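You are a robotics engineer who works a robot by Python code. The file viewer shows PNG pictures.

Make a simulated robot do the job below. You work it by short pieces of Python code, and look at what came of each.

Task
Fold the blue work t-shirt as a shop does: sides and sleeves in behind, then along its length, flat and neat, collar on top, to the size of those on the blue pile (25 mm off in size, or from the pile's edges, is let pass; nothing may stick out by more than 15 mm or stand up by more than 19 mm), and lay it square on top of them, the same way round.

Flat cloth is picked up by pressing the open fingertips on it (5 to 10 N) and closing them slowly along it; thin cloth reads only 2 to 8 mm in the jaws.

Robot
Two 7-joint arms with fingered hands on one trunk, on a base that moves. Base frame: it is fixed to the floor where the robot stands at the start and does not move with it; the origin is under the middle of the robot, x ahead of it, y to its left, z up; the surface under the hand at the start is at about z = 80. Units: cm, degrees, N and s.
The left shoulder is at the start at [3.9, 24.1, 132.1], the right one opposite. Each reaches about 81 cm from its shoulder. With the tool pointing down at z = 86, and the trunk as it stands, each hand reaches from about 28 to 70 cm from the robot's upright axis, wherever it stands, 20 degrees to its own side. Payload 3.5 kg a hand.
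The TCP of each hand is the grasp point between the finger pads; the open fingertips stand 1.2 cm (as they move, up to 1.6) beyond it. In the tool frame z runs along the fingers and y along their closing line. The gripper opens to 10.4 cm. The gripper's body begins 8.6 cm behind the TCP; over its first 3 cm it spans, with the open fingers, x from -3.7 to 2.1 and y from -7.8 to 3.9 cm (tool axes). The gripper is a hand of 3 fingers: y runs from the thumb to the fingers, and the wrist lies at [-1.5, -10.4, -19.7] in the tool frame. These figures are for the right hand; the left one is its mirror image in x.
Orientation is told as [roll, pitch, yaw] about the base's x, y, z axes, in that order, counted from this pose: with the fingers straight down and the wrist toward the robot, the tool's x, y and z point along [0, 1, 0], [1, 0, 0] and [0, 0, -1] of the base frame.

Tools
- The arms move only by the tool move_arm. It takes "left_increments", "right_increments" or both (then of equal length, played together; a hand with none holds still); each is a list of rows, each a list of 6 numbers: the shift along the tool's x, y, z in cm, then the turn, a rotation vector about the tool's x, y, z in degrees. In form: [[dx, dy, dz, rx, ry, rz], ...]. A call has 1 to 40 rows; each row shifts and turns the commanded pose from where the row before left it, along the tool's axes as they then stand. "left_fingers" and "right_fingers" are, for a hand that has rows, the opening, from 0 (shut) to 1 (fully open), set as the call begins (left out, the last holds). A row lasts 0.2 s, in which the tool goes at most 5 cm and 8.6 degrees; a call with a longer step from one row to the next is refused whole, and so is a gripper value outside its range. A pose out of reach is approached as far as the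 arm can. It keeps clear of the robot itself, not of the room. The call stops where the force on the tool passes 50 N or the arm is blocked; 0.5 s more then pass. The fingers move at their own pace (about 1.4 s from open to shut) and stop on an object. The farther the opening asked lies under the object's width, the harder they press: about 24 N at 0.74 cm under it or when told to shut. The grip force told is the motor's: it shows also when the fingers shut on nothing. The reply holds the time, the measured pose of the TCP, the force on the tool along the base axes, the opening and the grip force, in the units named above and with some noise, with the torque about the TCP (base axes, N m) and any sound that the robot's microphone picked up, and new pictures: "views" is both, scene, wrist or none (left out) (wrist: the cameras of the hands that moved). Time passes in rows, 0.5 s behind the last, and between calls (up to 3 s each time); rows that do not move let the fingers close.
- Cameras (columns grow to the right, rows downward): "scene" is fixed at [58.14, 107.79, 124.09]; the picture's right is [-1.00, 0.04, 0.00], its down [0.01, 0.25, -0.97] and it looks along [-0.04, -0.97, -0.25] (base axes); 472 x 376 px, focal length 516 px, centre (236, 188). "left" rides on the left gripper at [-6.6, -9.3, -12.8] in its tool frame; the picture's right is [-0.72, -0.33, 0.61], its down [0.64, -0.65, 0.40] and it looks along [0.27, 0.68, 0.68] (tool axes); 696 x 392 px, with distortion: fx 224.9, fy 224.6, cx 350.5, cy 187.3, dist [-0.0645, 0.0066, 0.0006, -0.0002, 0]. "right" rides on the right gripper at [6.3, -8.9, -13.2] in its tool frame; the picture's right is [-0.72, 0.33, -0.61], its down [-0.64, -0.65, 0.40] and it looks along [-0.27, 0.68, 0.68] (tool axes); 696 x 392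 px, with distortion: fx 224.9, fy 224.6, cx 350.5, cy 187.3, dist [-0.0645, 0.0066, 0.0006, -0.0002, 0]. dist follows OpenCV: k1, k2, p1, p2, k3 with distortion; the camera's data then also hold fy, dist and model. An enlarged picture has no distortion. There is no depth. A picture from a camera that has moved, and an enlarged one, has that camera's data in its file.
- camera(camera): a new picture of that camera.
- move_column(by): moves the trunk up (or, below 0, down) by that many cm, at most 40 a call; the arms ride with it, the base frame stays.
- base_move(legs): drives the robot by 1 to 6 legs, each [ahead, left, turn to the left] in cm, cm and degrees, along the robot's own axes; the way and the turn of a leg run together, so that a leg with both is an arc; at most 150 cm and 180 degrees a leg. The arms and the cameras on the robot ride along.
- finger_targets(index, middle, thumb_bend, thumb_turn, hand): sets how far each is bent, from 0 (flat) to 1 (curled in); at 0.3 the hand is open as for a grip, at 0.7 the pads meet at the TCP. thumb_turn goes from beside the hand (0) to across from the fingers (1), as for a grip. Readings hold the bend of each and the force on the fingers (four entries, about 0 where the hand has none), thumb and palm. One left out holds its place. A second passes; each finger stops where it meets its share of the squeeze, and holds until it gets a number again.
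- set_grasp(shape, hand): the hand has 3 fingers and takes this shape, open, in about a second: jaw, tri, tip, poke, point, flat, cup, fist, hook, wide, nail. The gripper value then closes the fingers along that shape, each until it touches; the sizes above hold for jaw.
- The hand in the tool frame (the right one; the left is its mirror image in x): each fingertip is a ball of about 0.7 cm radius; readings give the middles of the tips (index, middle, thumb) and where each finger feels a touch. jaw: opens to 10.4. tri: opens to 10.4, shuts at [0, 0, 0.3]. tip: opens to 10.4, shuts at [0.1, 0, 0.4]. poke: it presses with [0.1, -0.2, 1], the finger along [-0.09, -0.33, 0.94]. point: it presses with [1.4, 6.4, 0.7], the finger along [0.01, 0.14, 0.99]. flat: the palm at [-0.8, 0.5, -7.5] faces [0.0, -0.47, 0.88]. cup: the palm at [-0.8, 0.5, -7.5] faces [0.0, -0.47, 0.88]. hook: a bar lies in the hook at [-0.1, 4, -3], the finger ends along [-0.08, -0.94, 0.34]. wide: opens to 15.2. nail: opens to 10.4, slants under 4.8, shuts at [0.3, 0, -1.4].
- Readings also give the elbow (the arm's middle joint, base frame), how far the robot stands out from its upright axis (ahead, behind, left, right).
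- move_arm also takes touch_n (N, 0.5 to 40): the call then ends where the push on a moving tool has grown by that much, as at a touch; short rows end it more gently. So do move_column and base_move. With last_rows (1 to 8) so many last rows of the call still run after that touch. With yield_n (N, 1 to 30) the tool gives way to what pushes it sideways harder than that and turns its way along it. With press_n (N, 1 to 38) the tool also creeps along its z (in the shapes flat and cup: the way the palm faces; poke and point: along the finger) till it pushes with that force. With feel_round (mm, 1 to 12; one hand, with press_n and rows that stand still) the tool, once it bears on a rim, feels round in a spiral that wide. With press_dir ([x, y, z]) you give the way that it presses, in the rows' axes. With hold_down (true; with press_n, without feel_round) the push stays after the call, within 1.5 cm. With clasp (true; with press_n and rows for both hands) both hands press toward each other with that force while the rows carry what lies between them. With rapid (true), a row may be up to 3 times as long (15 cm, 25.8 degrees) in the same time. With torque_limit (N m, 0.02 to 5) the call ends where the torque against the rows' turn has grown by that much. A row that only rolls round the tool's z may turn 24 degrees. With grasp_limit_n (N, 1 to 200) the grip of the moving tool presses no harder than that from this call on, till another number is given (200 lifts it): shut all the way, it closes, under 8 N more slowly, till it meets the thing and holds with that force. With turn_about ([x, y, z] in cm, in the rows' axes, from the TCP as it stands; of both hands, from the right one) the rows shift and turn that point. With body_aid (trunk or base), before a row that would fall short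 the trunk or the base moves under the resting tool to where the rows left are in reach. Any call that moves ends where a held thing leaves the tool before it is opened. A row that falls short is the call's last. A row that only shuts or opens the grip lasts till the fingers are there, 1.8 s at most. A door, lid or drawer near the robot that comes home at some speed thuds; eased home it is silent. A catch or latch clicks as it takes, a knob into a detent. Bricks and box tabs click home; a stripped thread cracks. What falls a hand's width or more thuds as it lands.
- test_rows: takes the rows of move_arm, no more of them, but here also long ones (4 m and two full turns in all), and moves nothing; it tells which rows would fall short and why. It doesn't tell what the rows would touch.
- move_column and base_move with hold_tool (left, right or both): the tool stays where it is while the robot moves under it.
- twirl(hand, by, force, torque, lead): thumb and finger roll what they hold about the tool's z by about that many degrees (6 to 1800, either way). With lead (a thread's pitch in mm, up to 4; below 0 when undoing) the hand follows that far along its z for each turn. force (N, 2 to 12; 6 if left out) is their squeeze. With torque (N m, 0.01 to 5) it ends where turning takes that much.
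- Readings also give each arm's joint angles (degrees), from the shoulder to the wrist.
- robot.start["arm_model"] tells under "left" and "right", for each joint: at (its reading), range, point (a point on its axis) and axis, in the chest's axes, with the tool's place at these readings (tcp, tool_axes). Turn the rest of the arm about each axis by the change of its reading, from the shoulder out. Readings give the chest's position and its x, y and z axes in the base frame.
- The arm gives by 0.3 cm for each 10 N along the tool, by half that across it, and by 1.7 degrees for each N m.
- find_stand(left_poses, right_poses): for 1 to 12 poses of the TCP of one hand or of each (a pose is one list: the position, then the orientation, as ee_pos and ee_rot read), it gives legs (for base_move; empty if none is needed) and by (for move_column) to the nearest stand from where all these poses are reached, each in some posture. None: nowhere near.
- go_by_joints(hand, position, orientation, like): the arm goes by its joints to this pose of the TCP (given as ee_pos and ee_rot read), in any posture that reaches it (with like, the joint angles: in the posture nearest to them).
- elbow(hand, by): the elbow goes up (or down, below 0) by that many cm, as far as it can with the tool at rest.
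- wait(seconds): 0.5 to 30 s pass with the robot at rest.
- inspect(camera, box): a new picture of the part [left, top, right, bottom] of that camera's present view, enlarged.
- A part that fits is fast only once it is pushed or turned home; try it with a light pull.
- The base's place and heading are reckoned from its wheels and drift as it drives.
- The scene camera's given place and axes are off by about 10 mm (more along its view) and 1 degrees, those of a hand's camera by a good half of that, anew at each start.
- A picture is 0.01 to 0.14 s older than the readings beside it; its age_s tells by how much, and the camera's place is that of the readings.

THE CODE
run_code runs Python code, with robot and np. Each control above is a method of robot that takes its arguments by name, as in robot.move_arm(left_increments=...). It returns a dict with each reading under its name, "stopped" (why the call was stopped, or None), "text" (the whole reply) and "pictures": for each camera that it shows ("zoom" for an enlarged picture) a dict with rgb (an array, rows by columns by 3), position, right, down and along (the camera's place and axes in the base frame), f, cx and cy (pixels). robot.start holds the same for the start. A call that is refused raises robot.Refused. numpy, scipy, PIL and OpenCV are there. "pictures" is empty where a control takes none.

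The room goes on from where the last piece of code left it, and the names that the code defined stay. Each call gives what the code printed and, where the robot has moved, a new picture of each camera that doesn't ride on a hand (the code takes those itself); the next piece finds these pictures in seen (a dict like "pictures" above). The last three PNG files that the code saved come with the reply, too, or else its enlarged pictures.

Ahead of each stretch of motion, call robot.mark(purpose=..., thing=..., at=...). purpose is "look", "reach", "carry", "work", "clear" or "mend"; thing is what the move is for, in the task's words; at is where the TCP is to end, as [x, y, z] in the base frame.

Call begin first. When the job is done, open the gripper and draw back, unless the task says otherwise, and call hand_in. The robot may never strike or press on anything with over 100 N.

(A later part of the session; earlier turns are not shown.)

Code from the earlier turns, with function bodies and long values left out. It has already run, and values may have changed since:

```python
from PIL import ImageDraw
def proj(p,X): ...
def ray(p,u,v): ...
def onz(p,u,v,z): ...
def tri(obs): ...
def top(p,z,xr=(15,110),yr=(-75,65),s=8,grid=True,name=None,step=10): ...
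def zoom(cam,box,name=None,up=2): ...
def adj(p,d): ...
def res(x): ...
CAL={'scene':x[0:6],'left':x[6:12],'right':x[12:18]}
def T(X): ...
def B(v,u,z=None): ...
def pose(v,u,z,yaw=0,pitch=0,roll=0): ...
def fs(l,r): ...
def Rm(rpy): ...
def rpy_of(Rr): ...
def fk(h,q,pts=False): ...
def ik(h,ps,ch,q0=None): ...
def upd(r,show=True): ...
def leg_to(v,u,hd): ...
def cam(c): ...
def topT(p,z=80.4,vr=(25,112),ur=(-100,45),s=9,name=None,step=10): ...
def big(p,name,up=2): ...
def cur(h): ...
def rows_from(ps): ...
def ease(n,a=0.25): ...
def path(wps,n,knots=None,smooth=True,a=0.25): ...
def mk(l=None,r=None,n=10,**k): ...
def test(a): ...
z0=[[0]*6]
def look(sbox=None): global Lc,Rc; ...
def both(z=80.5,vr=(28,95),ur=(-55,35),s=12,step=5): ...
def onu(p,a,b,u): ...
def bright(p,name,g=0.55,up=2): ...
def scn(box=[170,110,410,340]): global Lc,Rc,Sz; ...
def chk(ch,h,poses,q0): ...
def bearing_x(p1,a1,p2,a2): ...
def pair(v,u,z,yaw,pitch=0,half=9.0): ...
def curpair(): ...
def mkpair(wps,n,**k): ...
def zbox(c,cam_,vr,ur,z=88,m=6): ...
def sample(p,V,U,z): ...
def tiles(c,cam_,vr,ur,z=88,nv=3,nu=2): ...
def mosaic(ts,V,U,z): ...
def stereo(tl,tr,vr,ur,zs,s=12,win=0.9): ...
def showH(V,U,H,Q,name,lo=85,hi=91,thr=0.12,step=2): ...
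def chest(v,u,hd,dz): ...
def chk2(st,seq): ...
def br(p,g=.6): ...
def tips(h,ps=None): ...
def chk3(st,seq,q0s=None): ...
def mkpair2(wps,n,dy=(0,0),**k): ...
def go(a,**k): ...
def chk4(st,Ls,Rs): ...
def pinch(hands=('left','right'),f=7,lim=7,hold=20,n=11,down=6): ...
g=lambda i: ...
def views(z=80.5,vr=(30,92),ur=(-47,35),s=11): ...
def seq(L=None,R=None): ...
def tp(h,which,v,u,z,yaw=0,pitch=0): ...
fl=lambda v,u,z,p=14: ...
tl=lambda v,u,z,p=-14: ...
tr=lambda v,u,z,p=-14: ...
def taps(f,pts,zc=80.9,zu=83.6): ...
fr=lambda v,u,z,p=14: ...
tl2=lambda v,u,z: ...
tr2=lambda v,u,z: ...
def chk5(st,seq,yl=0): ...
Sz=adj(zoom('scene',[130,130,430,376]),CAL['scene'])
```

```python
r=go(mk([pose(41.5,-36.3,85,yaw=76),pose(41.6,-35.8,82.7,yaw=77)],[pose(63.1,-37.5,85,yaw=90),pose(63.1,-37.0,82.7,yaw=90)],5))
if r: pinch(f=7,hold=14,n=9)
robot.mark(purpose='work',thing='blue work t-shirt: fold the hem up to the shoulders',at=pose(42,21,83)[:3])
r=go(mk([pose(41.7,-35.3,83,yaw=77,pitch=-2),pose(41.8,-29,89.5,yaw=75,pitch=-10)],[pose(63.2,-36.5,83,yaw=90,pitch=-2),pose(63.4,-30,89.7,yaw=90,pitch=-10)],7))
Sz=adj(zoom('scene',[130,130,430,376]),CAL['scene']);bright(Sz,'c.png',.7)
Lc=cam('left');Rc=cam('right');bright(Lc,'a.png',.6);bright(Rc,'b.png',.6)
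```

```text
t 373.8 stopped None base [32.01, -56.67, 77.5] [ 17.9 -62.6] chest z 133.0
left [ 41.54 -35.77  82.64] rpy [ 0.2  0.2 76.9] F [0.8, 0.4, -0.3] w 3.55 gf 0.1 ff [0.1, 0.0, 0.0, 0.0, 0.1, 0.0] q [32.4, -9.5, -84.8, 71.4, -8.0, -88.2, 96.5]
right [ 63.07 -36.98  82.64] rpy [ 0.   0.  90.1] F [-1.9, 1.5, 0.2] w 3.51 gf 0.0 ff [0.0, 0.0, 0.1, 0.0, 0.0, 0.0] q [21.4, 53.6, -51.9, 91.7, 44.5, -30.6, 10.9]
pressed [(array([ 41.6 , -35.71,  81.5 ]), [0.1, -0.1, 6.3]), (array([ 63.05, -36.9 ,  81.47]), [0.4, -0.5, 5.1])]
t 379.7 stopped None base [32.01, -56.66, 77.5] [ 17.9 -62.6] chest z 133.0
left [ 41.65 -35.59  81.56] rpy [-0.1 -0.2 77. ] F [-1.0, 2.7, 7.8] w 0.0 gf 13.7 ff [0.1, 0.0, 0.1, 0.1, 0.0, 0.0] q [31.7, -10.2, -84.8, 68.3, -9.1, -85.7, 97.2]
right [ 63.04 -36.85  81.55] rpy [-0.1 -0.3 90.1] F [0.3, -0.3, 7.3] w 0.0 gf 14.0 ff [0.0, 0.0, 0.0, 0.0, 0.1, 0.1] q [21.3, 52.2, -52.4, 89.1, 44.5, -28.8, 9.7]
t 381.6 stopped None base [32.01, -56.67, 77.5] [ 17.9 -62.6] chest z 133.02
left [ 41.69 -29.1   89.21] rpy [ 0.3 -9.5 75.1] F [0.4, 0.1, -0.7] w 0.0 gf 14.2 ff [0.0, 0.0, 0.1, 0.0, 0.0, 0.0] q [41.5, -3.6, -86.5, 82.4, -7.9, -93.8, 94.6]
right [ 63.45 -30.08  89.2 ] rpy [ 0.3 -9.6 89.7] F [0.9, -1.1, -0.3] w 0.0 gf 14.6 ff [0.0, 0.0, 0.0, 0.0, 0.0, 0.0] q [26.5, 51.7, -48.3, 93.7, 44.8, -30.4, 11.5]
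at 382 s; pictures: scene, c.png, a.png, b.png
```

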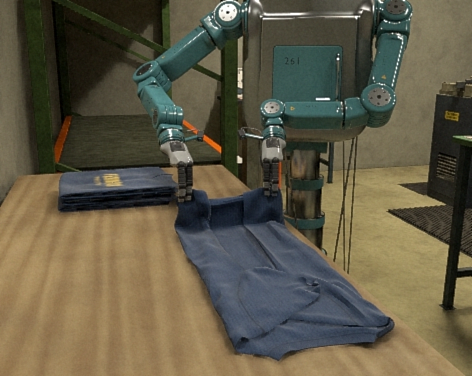

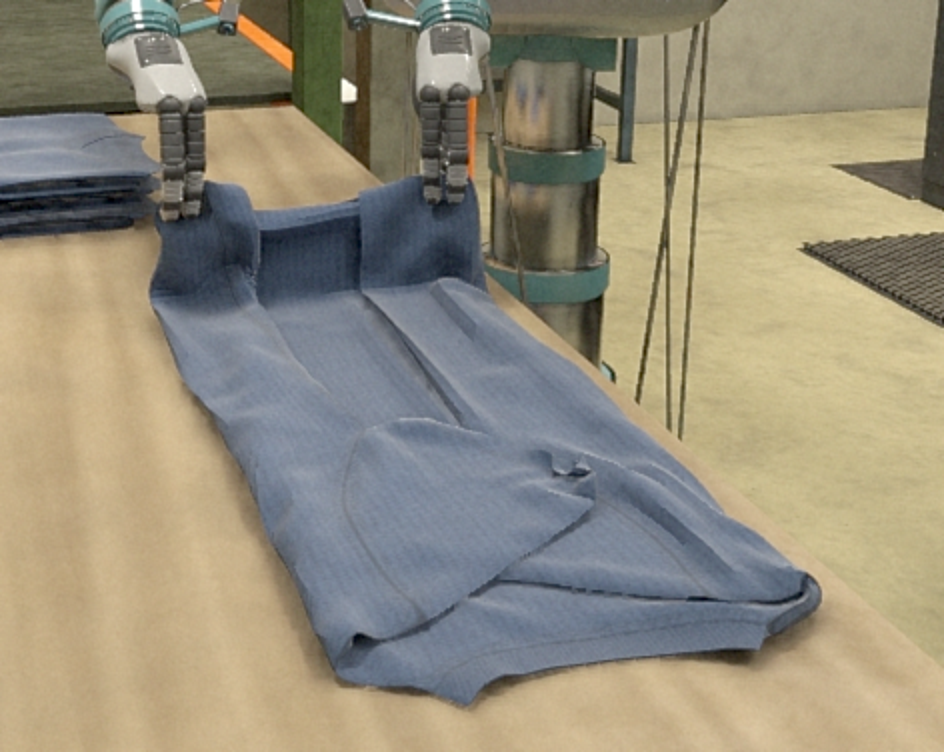

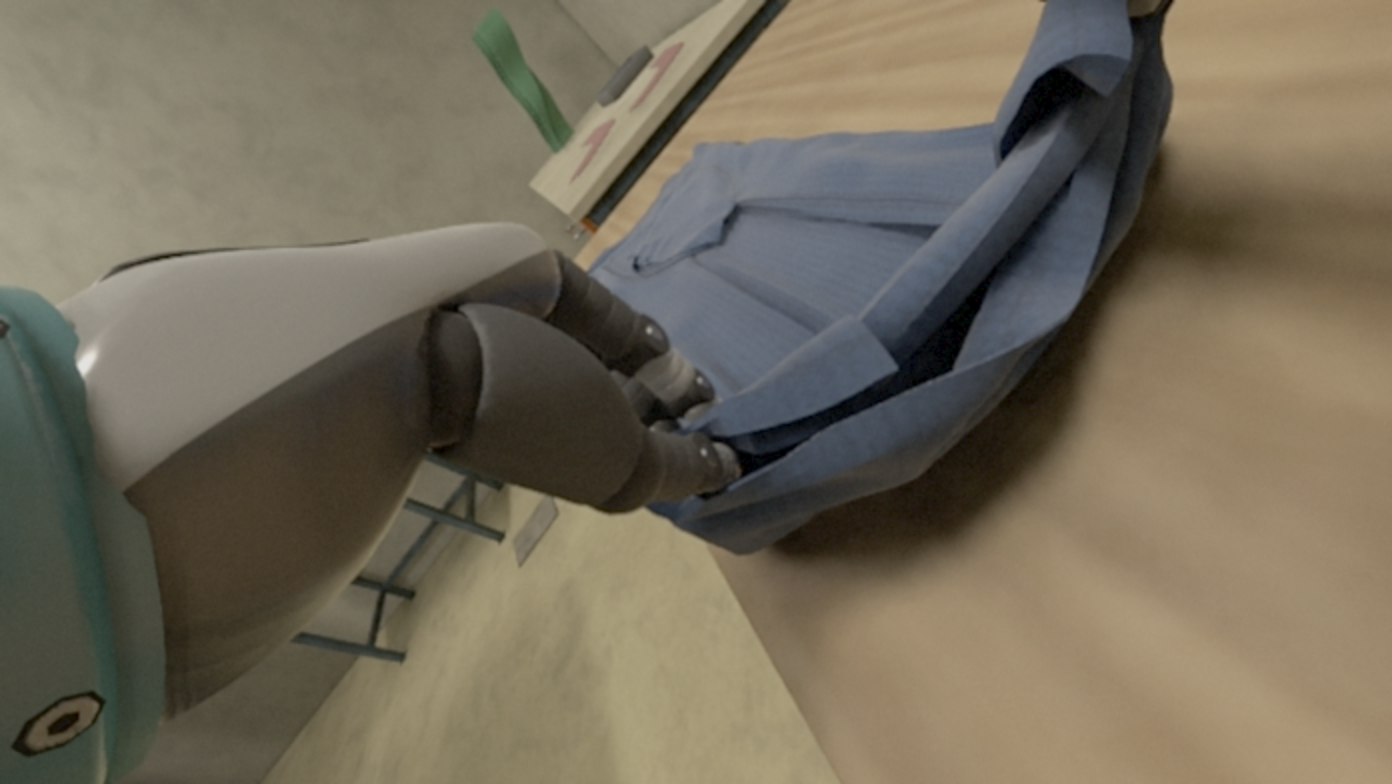

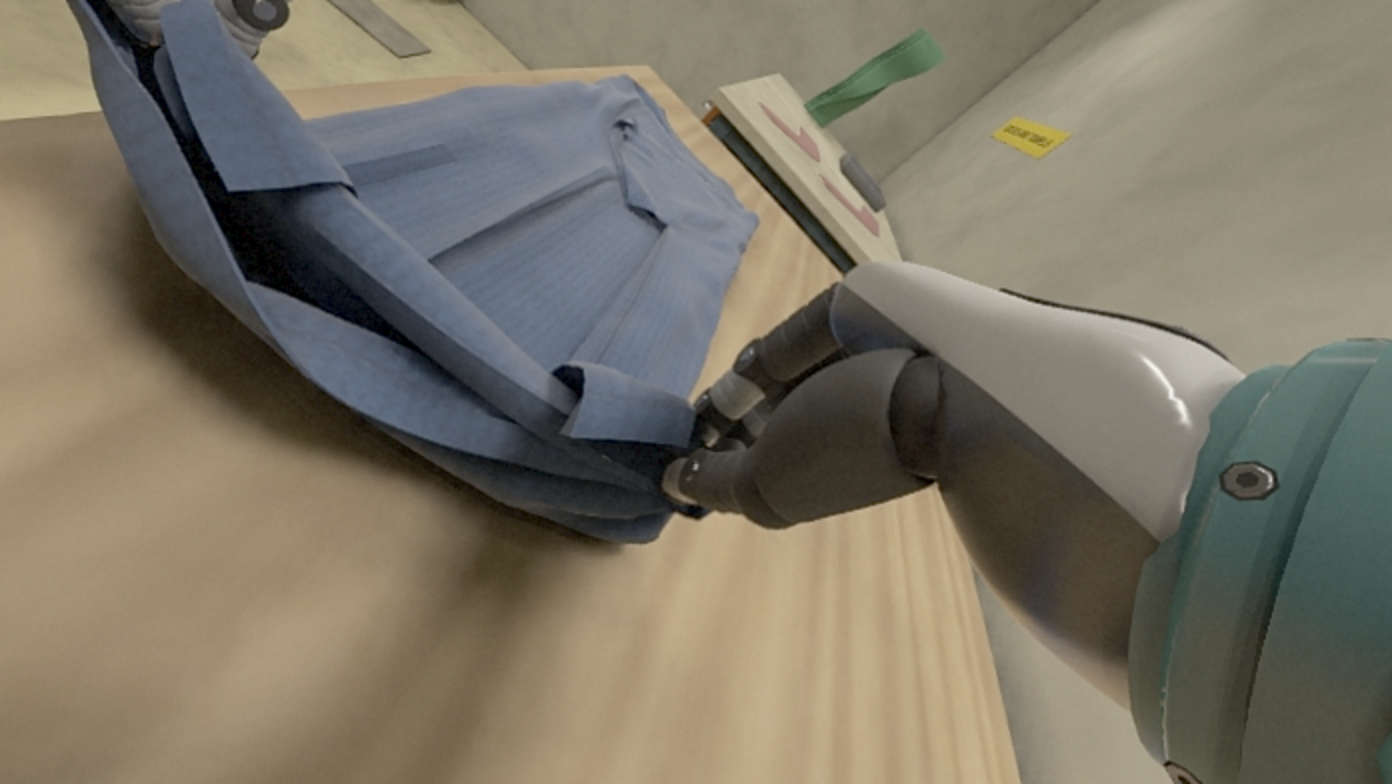

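```python
r=go(mk([pose(42,-19.5,98.2,yaw=70,pitch=-22),pose(42.2,-9,107.3,yaw=63,pitch=-36)],[pose(63.8,-20.2,98.3,yaw=90,pitch=-20),pose(64,-9.5,107.3,yaw=90,pitch=-32)],12))
if r:
    r=upd(robot.base_move(legs=[leg_to(17.8,-29.5,67)],hold_tool='both'))
Sz=adj(zoom('scene',[130,60,450,376]),CAL['scene']);bright(Sz,'c.png',.7)
```

```text
t 385.1 stopped None base [32.01, -56.67, 77.5] [ 17.9 -62.6] chest z 132.92
left [ 42.14  -9.08 107.33] rpy [  0.  -36.3  62.8] F [-0.7, 0.0, -1.6] w 0.0 gf 14.0 ff [0.1, 0.0, 0.0, 0.0, 0.0, 0.0] q [62.3, 16.3, -82.2, 94.8, -11.8, -75.9, 84.7]
right [ 63.94  -9.57 107.35] rpy [ -0.5 -32.3  90.3] F [3.0, -1.4, 0.4] w 0.0 gf 13.8 ff [0.0, 0.0, 0.1, 0.1, 0.0, 0.0] q [52.2, 33.0, -46.6, 74.9, 51.3, -27.1, 1.4]
t 389.2 stopped None base [28.12, -40.66, 78.8] [ 17.9 -46.1] chest z 132.98
left [ 42.32  -9.29 107.34] rpy [ -0.2 -36.3  63.3] F [-0.8, 0.7, -1.1] w 0.0 gf 14.1 ff [0.0, 0.0, 0.1, 0.0, 0.0, 0.0] q [55.0, 3.6, -90.5, 109.5, -21.7, -102.9, 84.2]
right [ 64.18  -9.77 107.31] rpy [ -0.5 -32.   90. ] F [2.7, -1.7, 0.9] w 0.0 gf 14.2 ff [0.0, 0.0, 0.0, 0.0, 0.0, 0.1] q [19.7, 60.6, -28.2, 113.3, 39.9, -26.2, 22.1]
at 390 s; pictures: scene, c.png
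```

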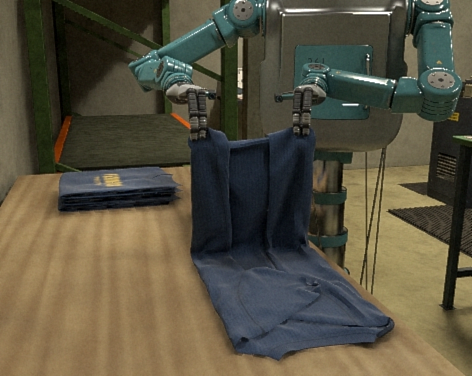

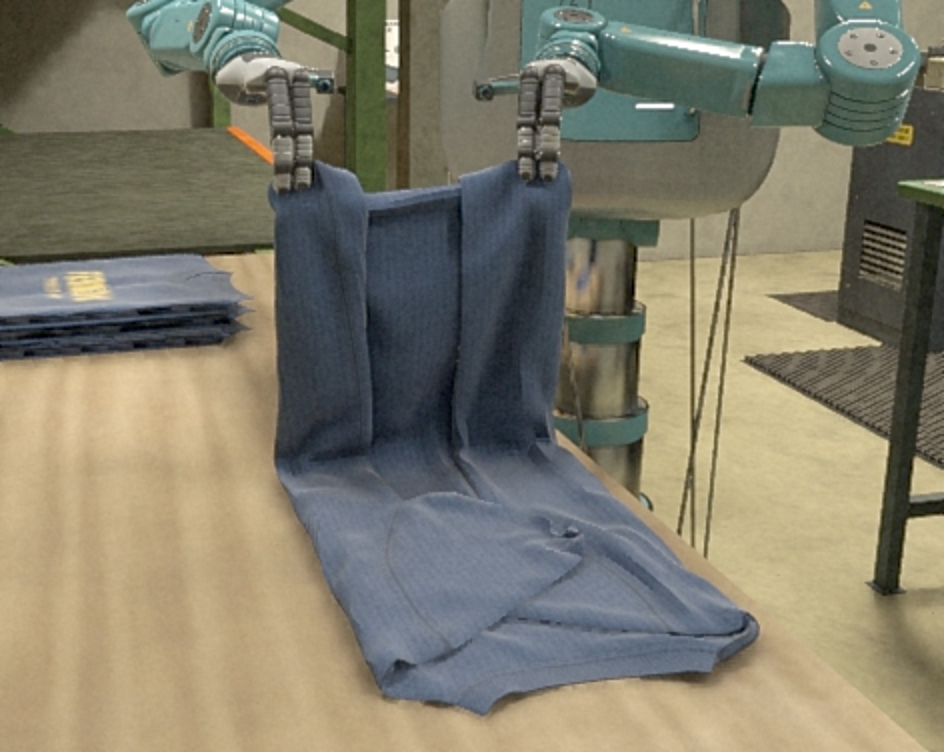

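```python
print(r['text'][:400])
print('fold far',T(onz(Sz,276/2,466/2,81.0)).round(1),'near',T(onz(Sz,557/2,443/2,81.5)).round(1),'tip',T(onz(Sz,485/2,714/2,80.4)).round(1))
r=go(mk([pose(42.3,-2,105.7,yaw=65,pitch=-30),pose(42.3,6.5,99,yaw=68,pitch=-20)],[pose(64.1,-2.5,105.7,yaw=90,pitch=-28),pose(64.1,6,99,yaw=90,pitch=-20)],10))
if r:
    r=upd(robot.base_move(legs=[leg_to(17.8,-27.5,67)],hold_tool='both')); print(r['text'][:200])
Sz=adj(zoom('scene',[130,100,450,376]),CAL['scene']);bright(Sz,'c.png',.7)
Lc=cam('left');Rc=cam('right');bright(Lc,'a.png',.6);bright(Rc,'b.png',.6)
```

```text
t: 389.2
left_ee_pos: [43.32, 0.82, 107.34]
left_ee_rot: [-0.2, -36.3, 76.8]
left_ft_force: [-0.8, 0.7, -1.1]
left_moment: [0.03, -0.1, -0.24]
left_grip_width: 0.0
left_gripper_force: 14.1
left_shape: jaw
left_bend: [0.69, 0.69, 0.7, 1.0]
left_finger forces: [0.0, 0.0, 0.1, 0.0, 0.0, 0.0]
left_fingertips: [[-0.77, 0.75, 0.44], [1.09, 0.86, 0.42], [-0.09, -0.87, 0.39]]
left_joint angles: [55.0, 3.6
fold far [ 63.6 -13.7  81. ] near [ 36.9 -11.3  81.5] tip [58.2 27.5 80.4]
t 392.0 stopped None base [28.11, -40.65, 78.8] [ 17.9 -46.1] chest z 132.95
left [42.31  6.48 99.02] rpy [ -0.1 -19.9  67.9] F [-0.3, 0.1, -0.2] w 0.0 gf 13.8 ff [0.1, 0.1, 0.0, 0.1, 0.0, 0.0] q [58.3, 8.2, -78.7, 79.9, -0.2, -73.5, 80.4]
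right [64.02  6.03 98.98] rpy [ -0.3 -19.9  90.2] F [1.6, -1.6, -0.3] w 0.0 gf 12.8 ff [0.0, 0.1, 0.0, 0.0, 0.0, 0.1] q [51.9, 29.5, -49.2, 64.5, 54.7, -31.9, -4.1]
t 396.5 stopped None base [24.35, -22.84, 80.6] [ 18.4 -27.9] chest z 132.98
left [42.24  6.03 99.02] rpy [  0.1 -20.   68. ] F [-0.8, 0.6, -0.8] w 0.0 gf 13.8 ff [0.1, 0.0, 0.0, 0.0, 0.0, 0.1] q [48.2, -2.6, -88.2, 97.6, -11.9, -100.5, 86.6]
right [64.    5.52 99.  ] rpy [  0.1 -19.8  90.1] F [1.5, -1.7, 0.2] w 0.0 gf 14.0 ff [0.0, 0.0, 0.0, 0.0, 0.1, 0.0] q [17.2, 62.7, -34.1, 109.3, 41.8, -28.0, 20.7]
t: 396.5
left_ee_pos: [39.68, 15.7, 99.02]
left_ee_rot: [0.1, -20.0, 81.5]
left_ft_force: [-0.8, 0.6, -0.8]
left_moment: [0.01, -0.14, -0.17]
left_grip_width: 0.0
left_gripper_force: 13.8
left_shape:
at 397 s; pictures: scene, c.png, a.png, b.png
```

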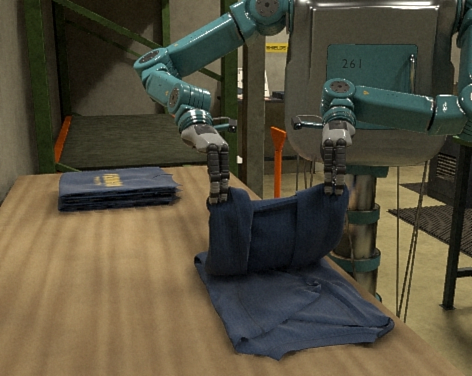

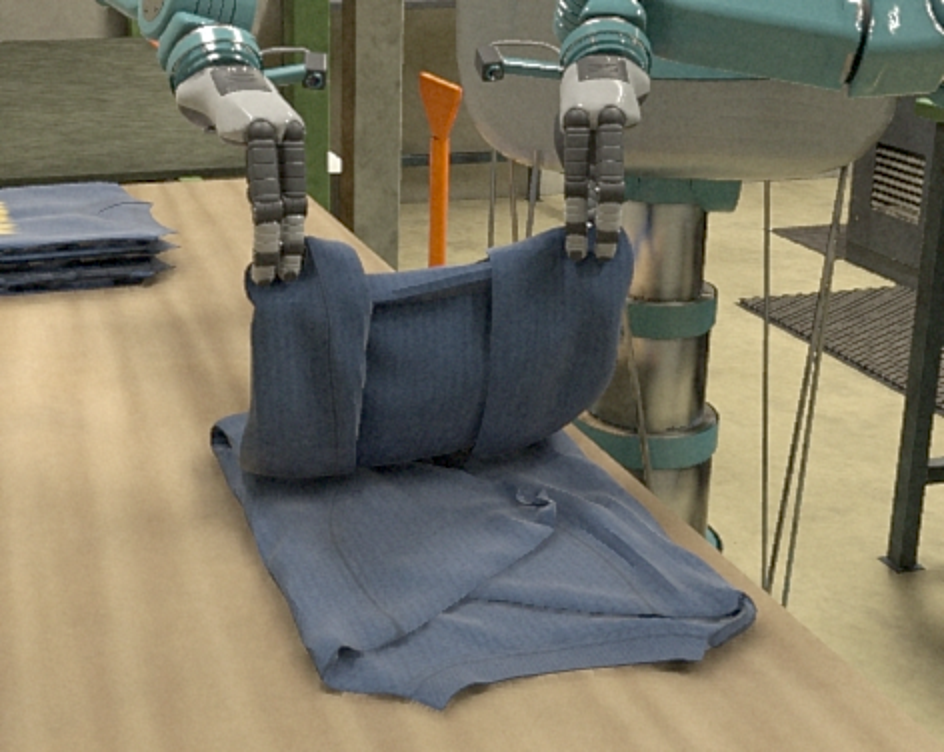

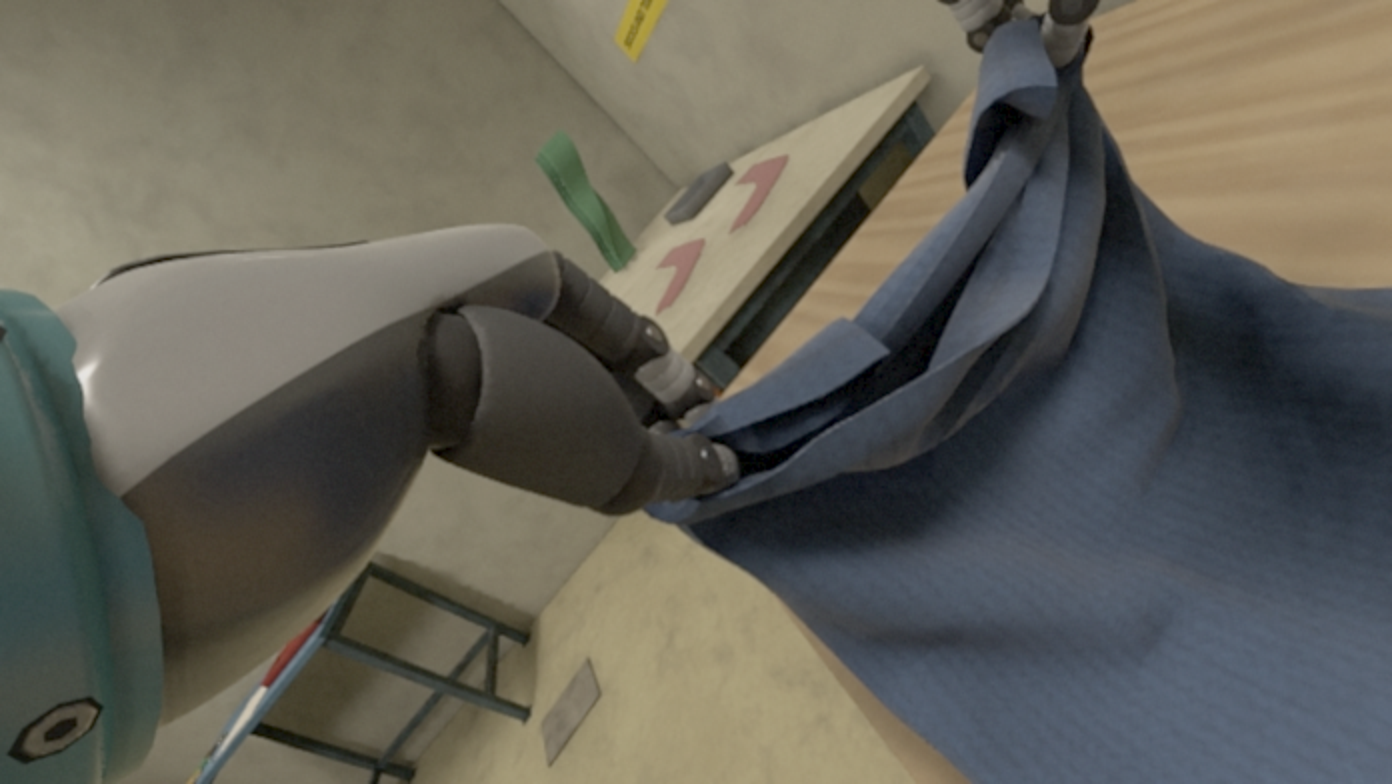

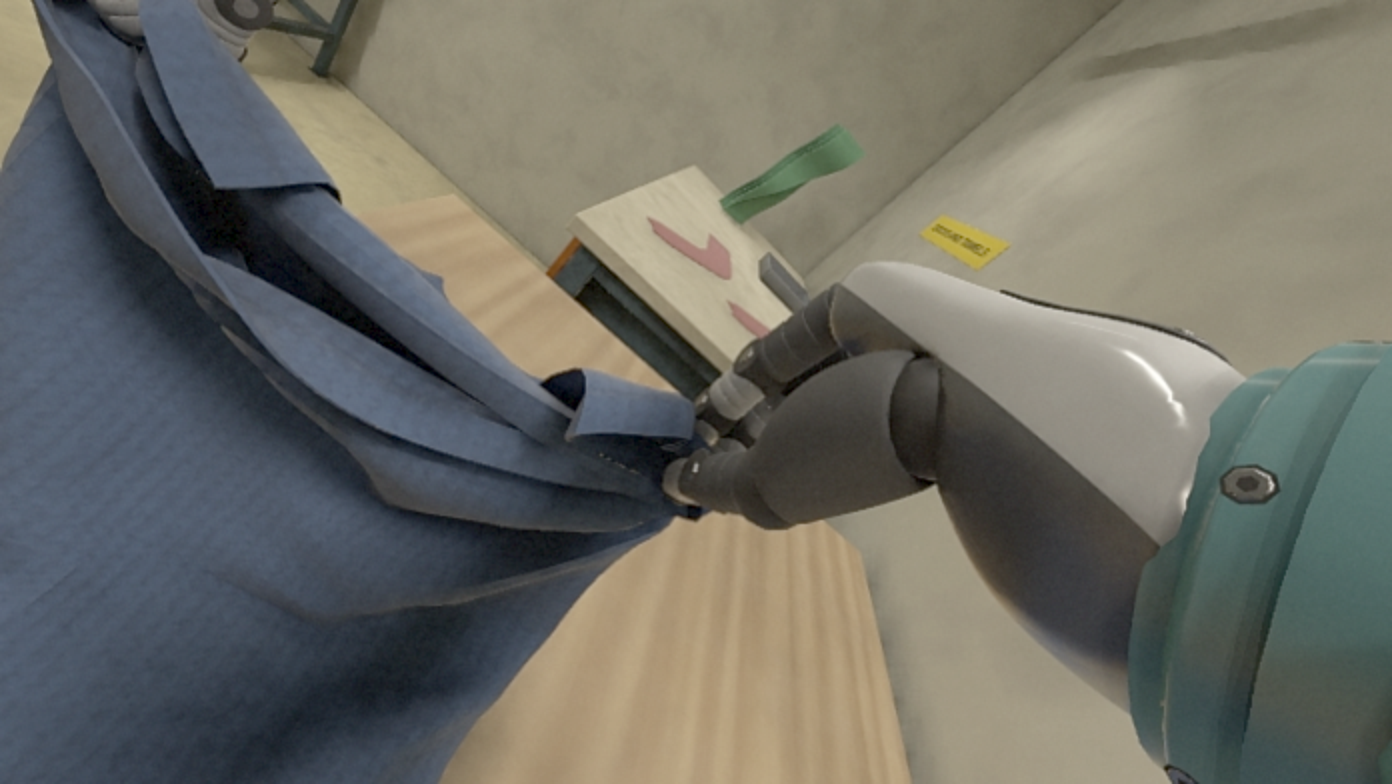

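```python
S2=adj(zoom('scene',[175,225,255,290]),CAL['scene']);bright(S2,'a.png',.55)
S3=adj(zoom('scene',[195,160,355,215]),CAL['scene'])
im=br(S3,.7).resize((S3['rgb'].shape[1]*2,S3['rgb'].shape[0]*2)); d=ImageDraw.Draw(im)
for h in ('left','right'):
  for t in tips(h)[:2]:
    uv=proj(S3,B(*t)[None])[0]*2; d.ellipse([uv[0]-5,uv[1]-5,uv[0]+5,uv[1]+5],outline='red'); print(t,uv.round())
im.save('c.png')
g(topT(S2,80.3,(55,70),(-22,5),40,None,1)).save('b.png')
```

```text
[43.3  6.5 98.9] [733. 418.]
[41.6  7.3 98.9] [795. 421.]
[63.4  6.4 98.8] [ 99. 467.]
[65.   6.4 98.8] [ 45. 471.]
at 397 s; pictures: a.png, c.png, b.png
```

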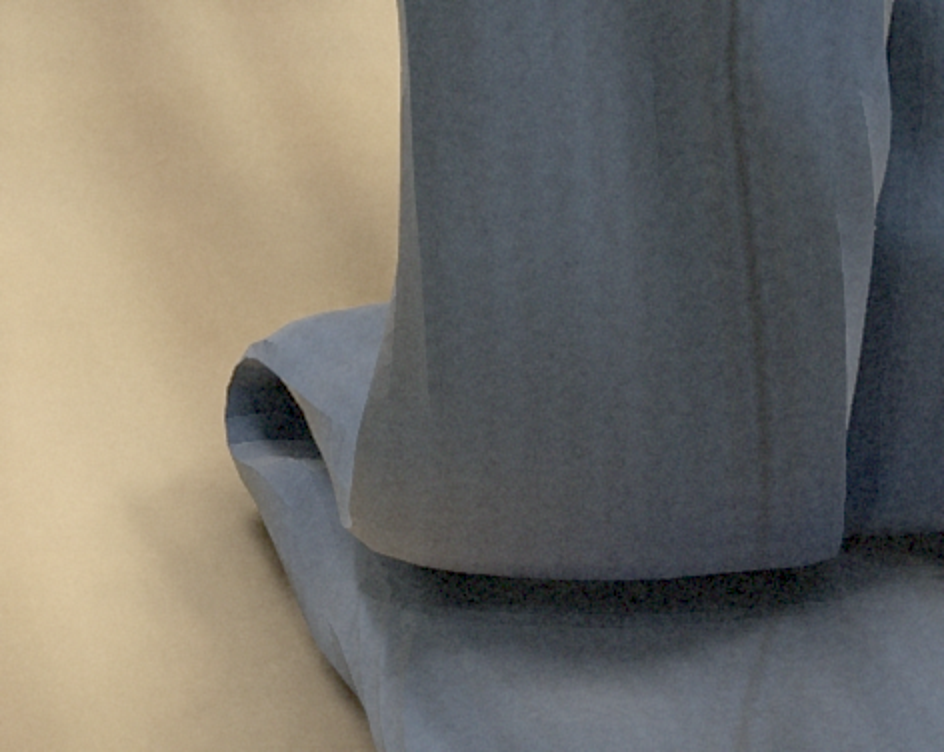

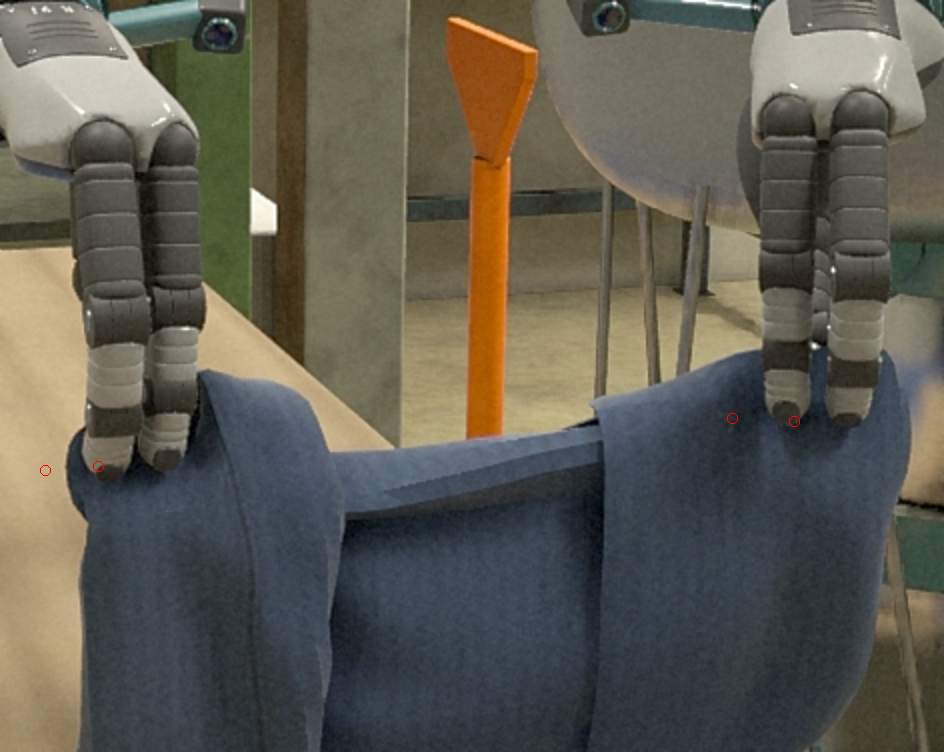

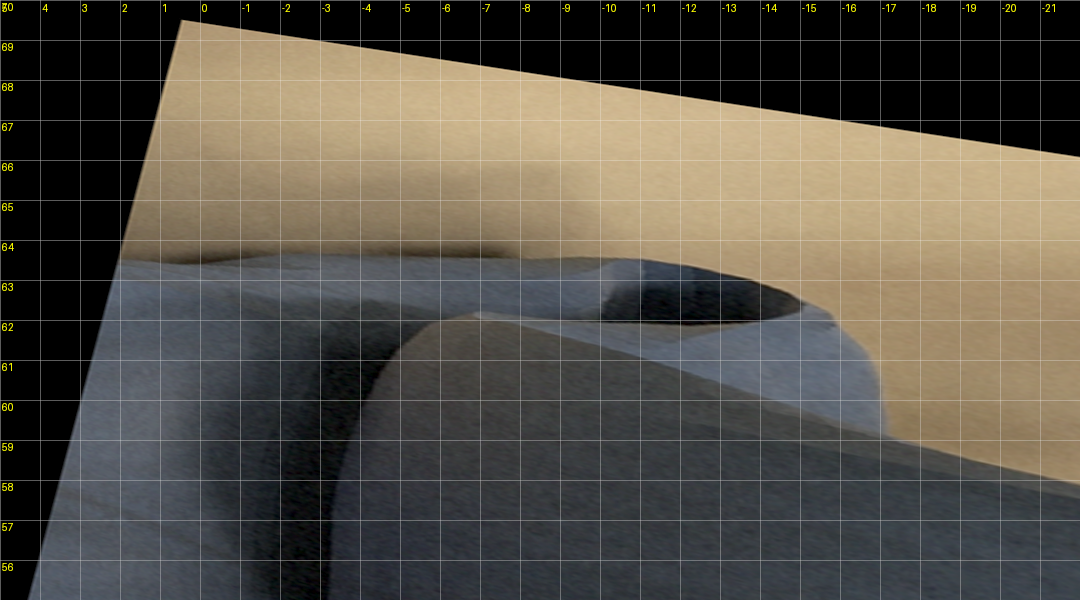

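```python
r=go(mk([pose(42.0,7.3,103.2,yaw=68,pitch=-24)],[pose(64.2,6.8,103.2,yaw=90,pitch=-24)],4))
S2=adj(zoom('scene',[175,225,255,290]),CAL['scene']);bright(S2,'a.png',.55)
g(topT(S2,80.3,(55,70),(-22,5),40,None,1)).save('b.png')
Sz=adj(zoom('scene',[130,100,450,376]),CAL['scene']);bright(Sz,'c.png',.7)
```

```text
t 397.7 stopped None base [24.34, -22.83, 80.6] [ 18.4 -27.9] chest z 132.98
left [ 42.03   7.4  103.17] rpy [ -0.1 -23.9  68. ] F [-0.3, 0.2, -1.1] w 0.0 gf 13.8 ff [0.0, 0.0, 0.1, 0.0, 0.0, 0.0] q [51.0, -1.5, -86.4, 102.7, -13.2, -103.8, 83.8]
right [ 64.24   6.86 103.2 ] rpy [  0.  -23.9  90. ] F [1.5, -1.3, 0.2] w 0.0 gf 14.0 ff [0.0, 0.0, 0.0, 0.0, 0.0, 0.0] q [18.6, 64.3, -31.4, 112.1, 42.7, -28.1, 22.2]
at 398 s; pictures: scene, a.png, b.png, c.png
```

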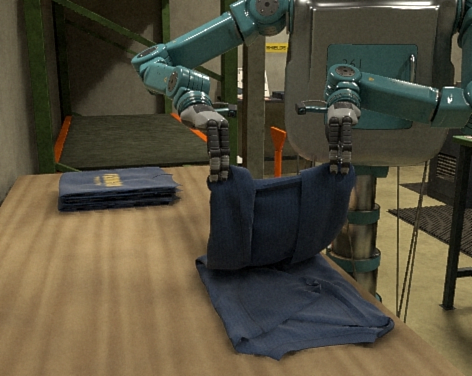

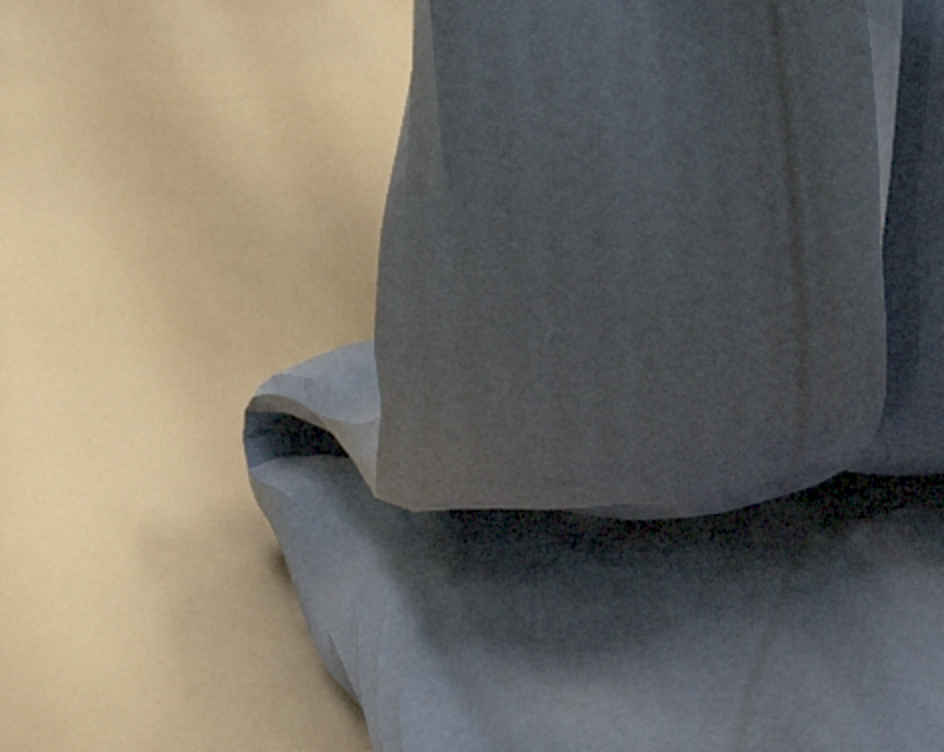

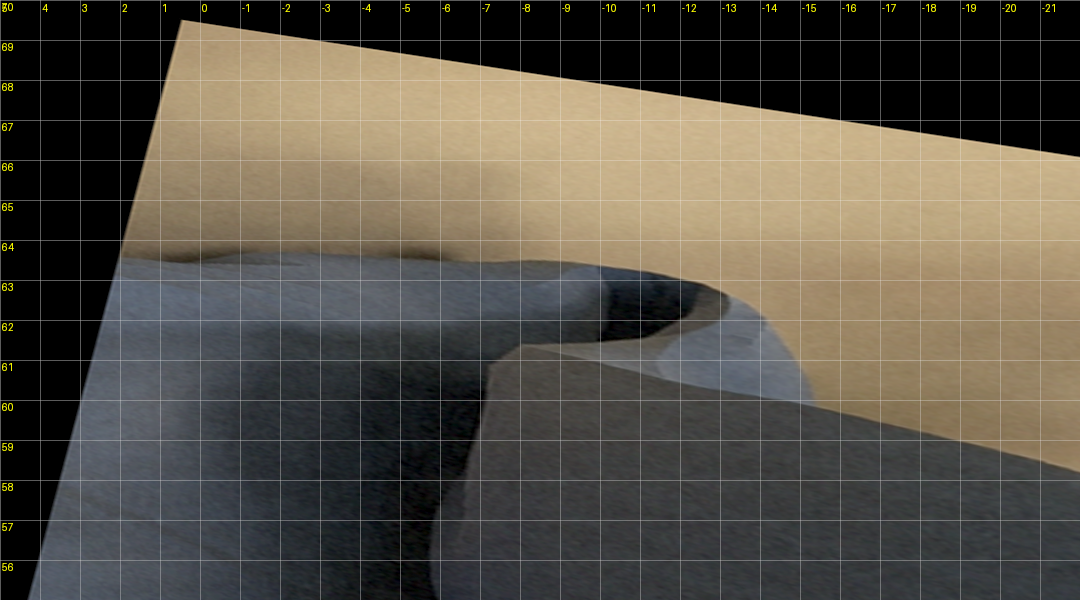

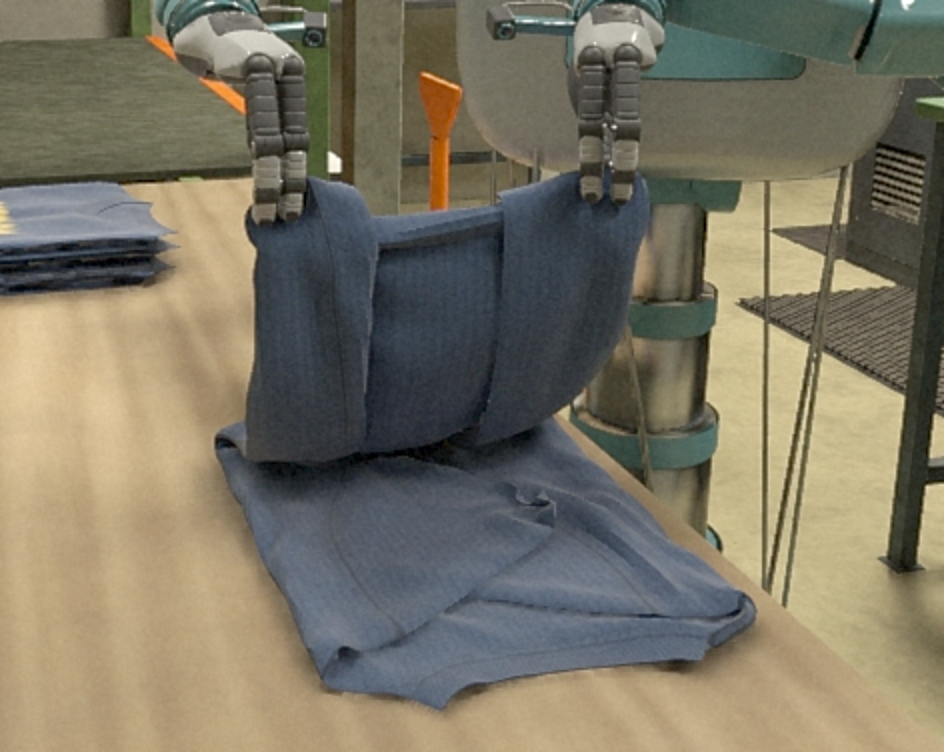

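```python
a=mk([pose(41.7,14.5,94.5,yaw=72,pitch=-16),pose(41.4,20.5,86.5,yaw=76,pitch=-6),pose(41.4,22.6,83.5,yaw=77,pitch=-2)],
     [pose(63.6,14,94.5,yaw=90,pitch=-16),pose(63.3,20,86.5,yaw=88,pitch=-8),pose(63.2,22.0,83.5,yaw=86,pitch=-5)],14)
r=go(a)
Sz=adj(zoom('scene',[160,170,440,376]),CAL['scene']);bright(Sz,'c.png',.7)
Lc=cam('left');Rc=cam('right');bright(Lc,'a.png',.6);bright(Rc,'b.png',.6)
```

```text
t 401.6 stopped None base [24.34, -22.83, 80.6] [ 18.4 -27.9] chest z 132.95
left [41.37 22.53 83.55] rpy [ 0.4 -2.3 77.1] F [-0.1, -0.6, 0.0] w 0.0 gf 13.5 ff [0.1, 0.0, 0.0, 0.0, 0.0, 0.0] q [54.6, -11.4, -84.3, 34.4, 13.6, -54.5, 82.6]
right [63.12 22.   83.58] rpy [-0.1 -5.2 85.9] F [0.9, -1.1, 0.4] w 0.0 gf 14.4 ff [0.0, 0.0, 0.1, 0.0, 0.0, 0.0] q [52.8, 13.6, -51.0, 26.7, 65.2, -26.0, -23.1]
at 402 s; pictures: scene, c.png, a.png, b.png
```

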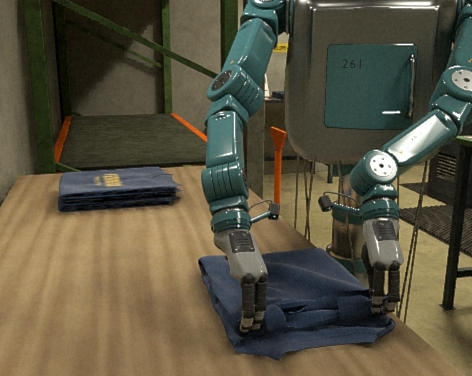

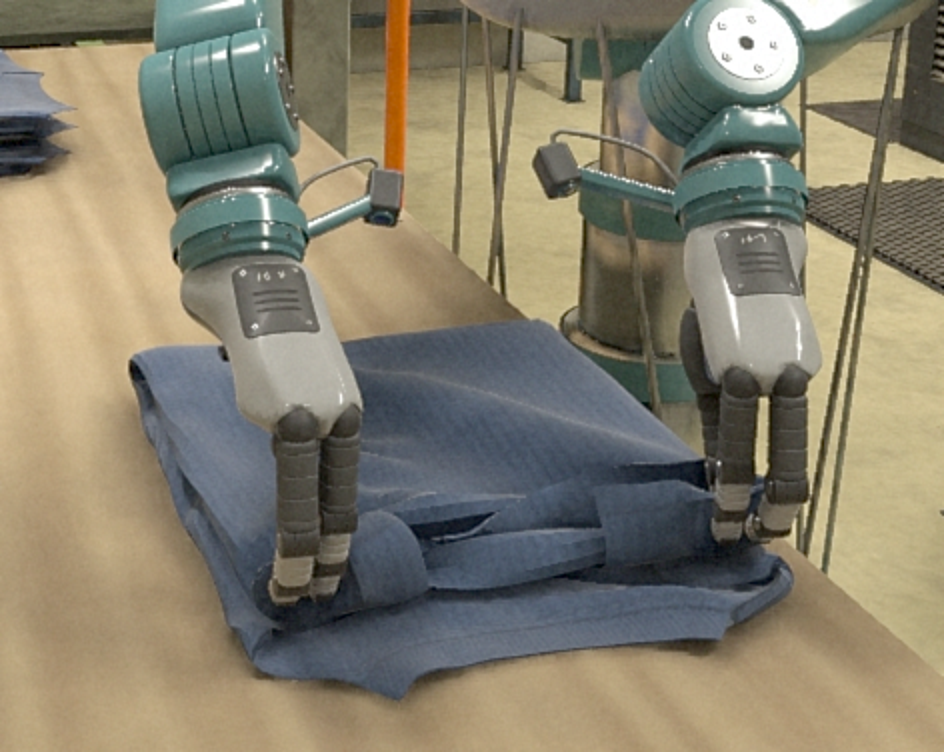

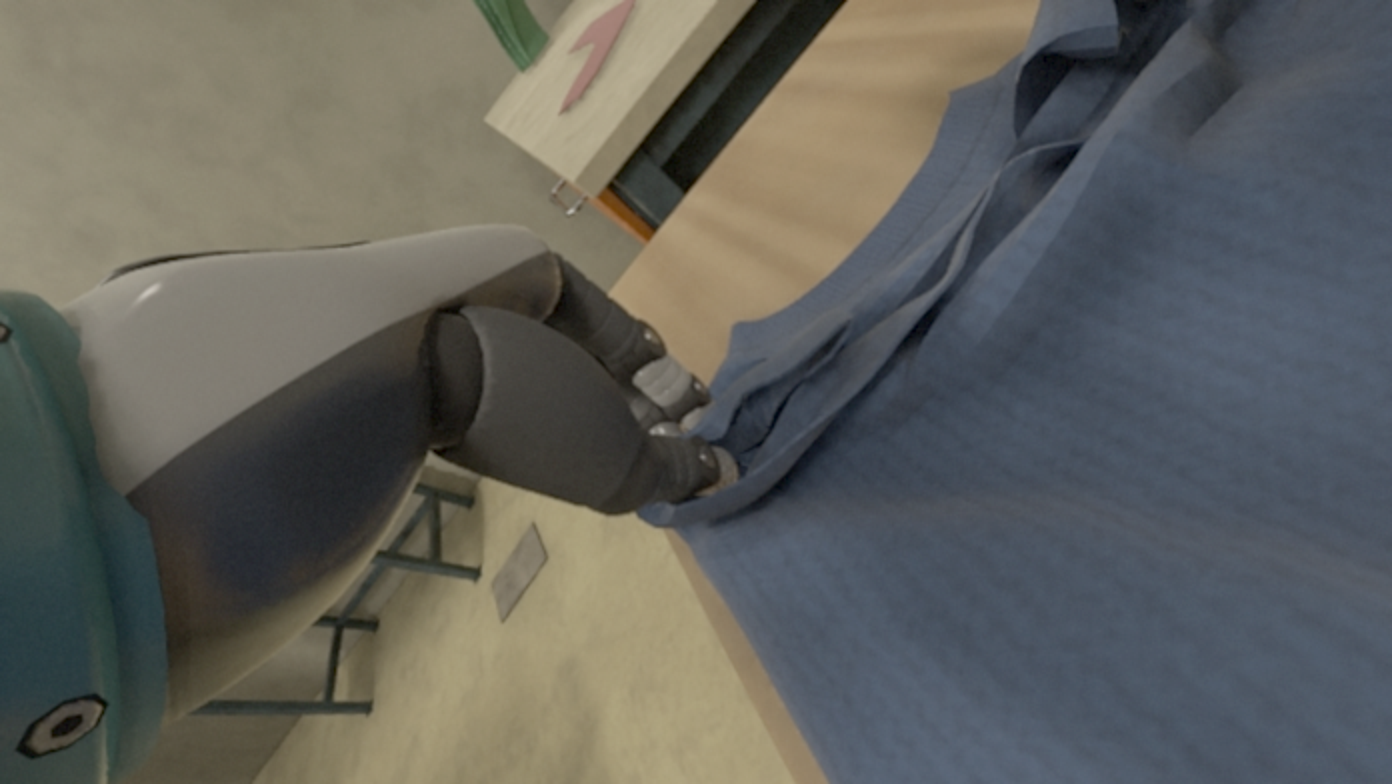

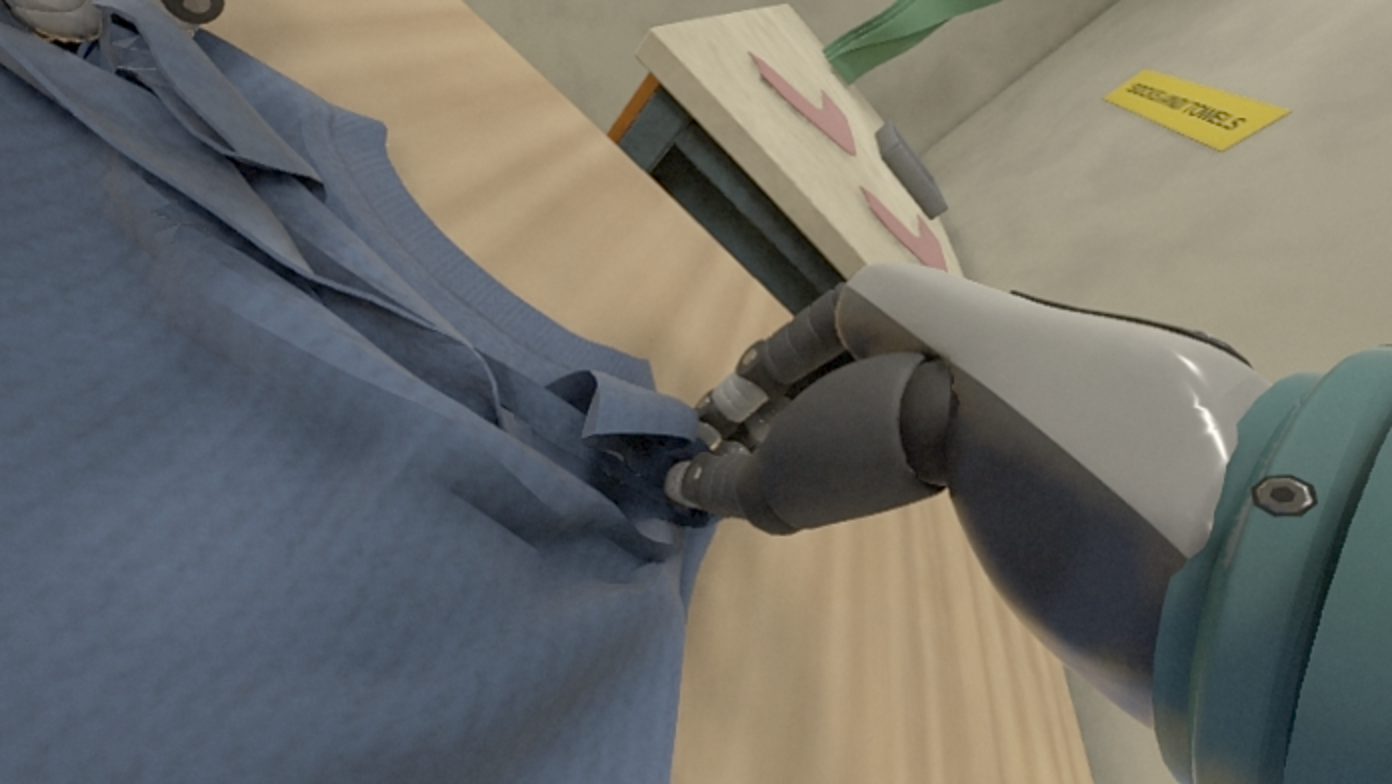

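```python
a=mk([pose(41.5,22.3,83.2,yaw=80,pitch=-2)],[pose(63.1,21.6,83.2,yaw=86,pitch=-5)],2)
a={k:v+z0 for k,v in a.items()}
r=go(a,left_fingers=0.42,right_fingers=0.42)
r=upd(robot.base_move(legs=[leg_to(18.4,-20,67)]))
r=go(mk([pose(42,28,87,yaw=80,pitch=-2),pose(42,20,92,yaw=80,pitch=0)],[pose(63,27.3,87,yaw=88,pitch=-3),pose(63,19.5,92,yaw=90,pitch=0)],7))
Sz=adj(zoom('scene',[160,170,440,376]),CAL['scene']);bright(Sz,'c.png',.7)
Lc=cam('left');Rc=cam('right');bright(Lc,'a.png',.6);bright(Rc,'b.png',.6)
```

```text
t 403.0 stopped None base [24.34, -22.83, 80.6] [ 18.4 -27.9] chest z 132.95
left [41.48 22.34 83.23] rpy [ 0.  -1.9 79.7] F [-0.4, 0.4, -0.2] w 4.11 gf 0.0 ff [0.1, 0.1, 0.0, 0.0, 0.1, 0.0] q [54.4, -13.9, -83.7, 30.1, 13.4, -54.1, 84.2]
right [63.16 21.6  83.11] rpy [ 0.  -4.7 86. ] F [0.5, -0.1, -0.2] w 4.29 gf 0.1 ff [0.0, 0.0, 0.0, 0.1, 0.0, 0.1] q [52.5, 13.5, -50.7, 26.2, 65.8, -26.0, -24.0]
t 404.7 stopped None base [22.03, -15.53, 80.1] [ 17.8 -20.2] chest z 132.95
left [41.77 30.08 83.24] rpy [ 0.  -1.9 79.5] F [-0.3, 0.0, 0.0] w 4.14 gf 0.1 ff [0.1, 0.0, 0.0, 0.0, 0.0, 0.0] q [54.4, -13.9, -83.7, 30.1, 13.4, -54.1, 84.2]
right [63.42 29.24 83.19] rpy [ 0.1 -4.9 85.7] F [1.0, -0.2, 0.1] w 4.33 gf 0.1 ff [0.1, 0.0, 0.0, 0.0, 0.0, 0.0] q [52.1, 14.0, -50.9, 27.3, 65.2, -26.0, -23.1]
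t 406.5 stopped None base [22.02, -15.5, 80.1] [ 17.8 -20.2] chest z 132.92
left [42.01 20.07 92.  ] rpy [-0.2 -0.3 80.1] F [-0.5, 0.3, -0.4] w 4.14 gf 0.1 ff [0.0, 0.1, 0.0, 0.1, 0.0, 0.0] q [56.6, -3.4, -86.3, 75.0, 16.2, -87.9, 93.9]
right [62.93 19.55 92.05] rpy [-0.1 -0.2 89.9] F [0.4, -0.5, -0.8] w 4.33 gf 0.2 ff [0.1, 0.0, 0.1, 0.1, 0.1, 0.0] q [41.8, 43.1, -51.4, 84.1, 50.1, -48.5, 9.0]
at 407 s; pictures: scene, c.png, a.png, b.png
```

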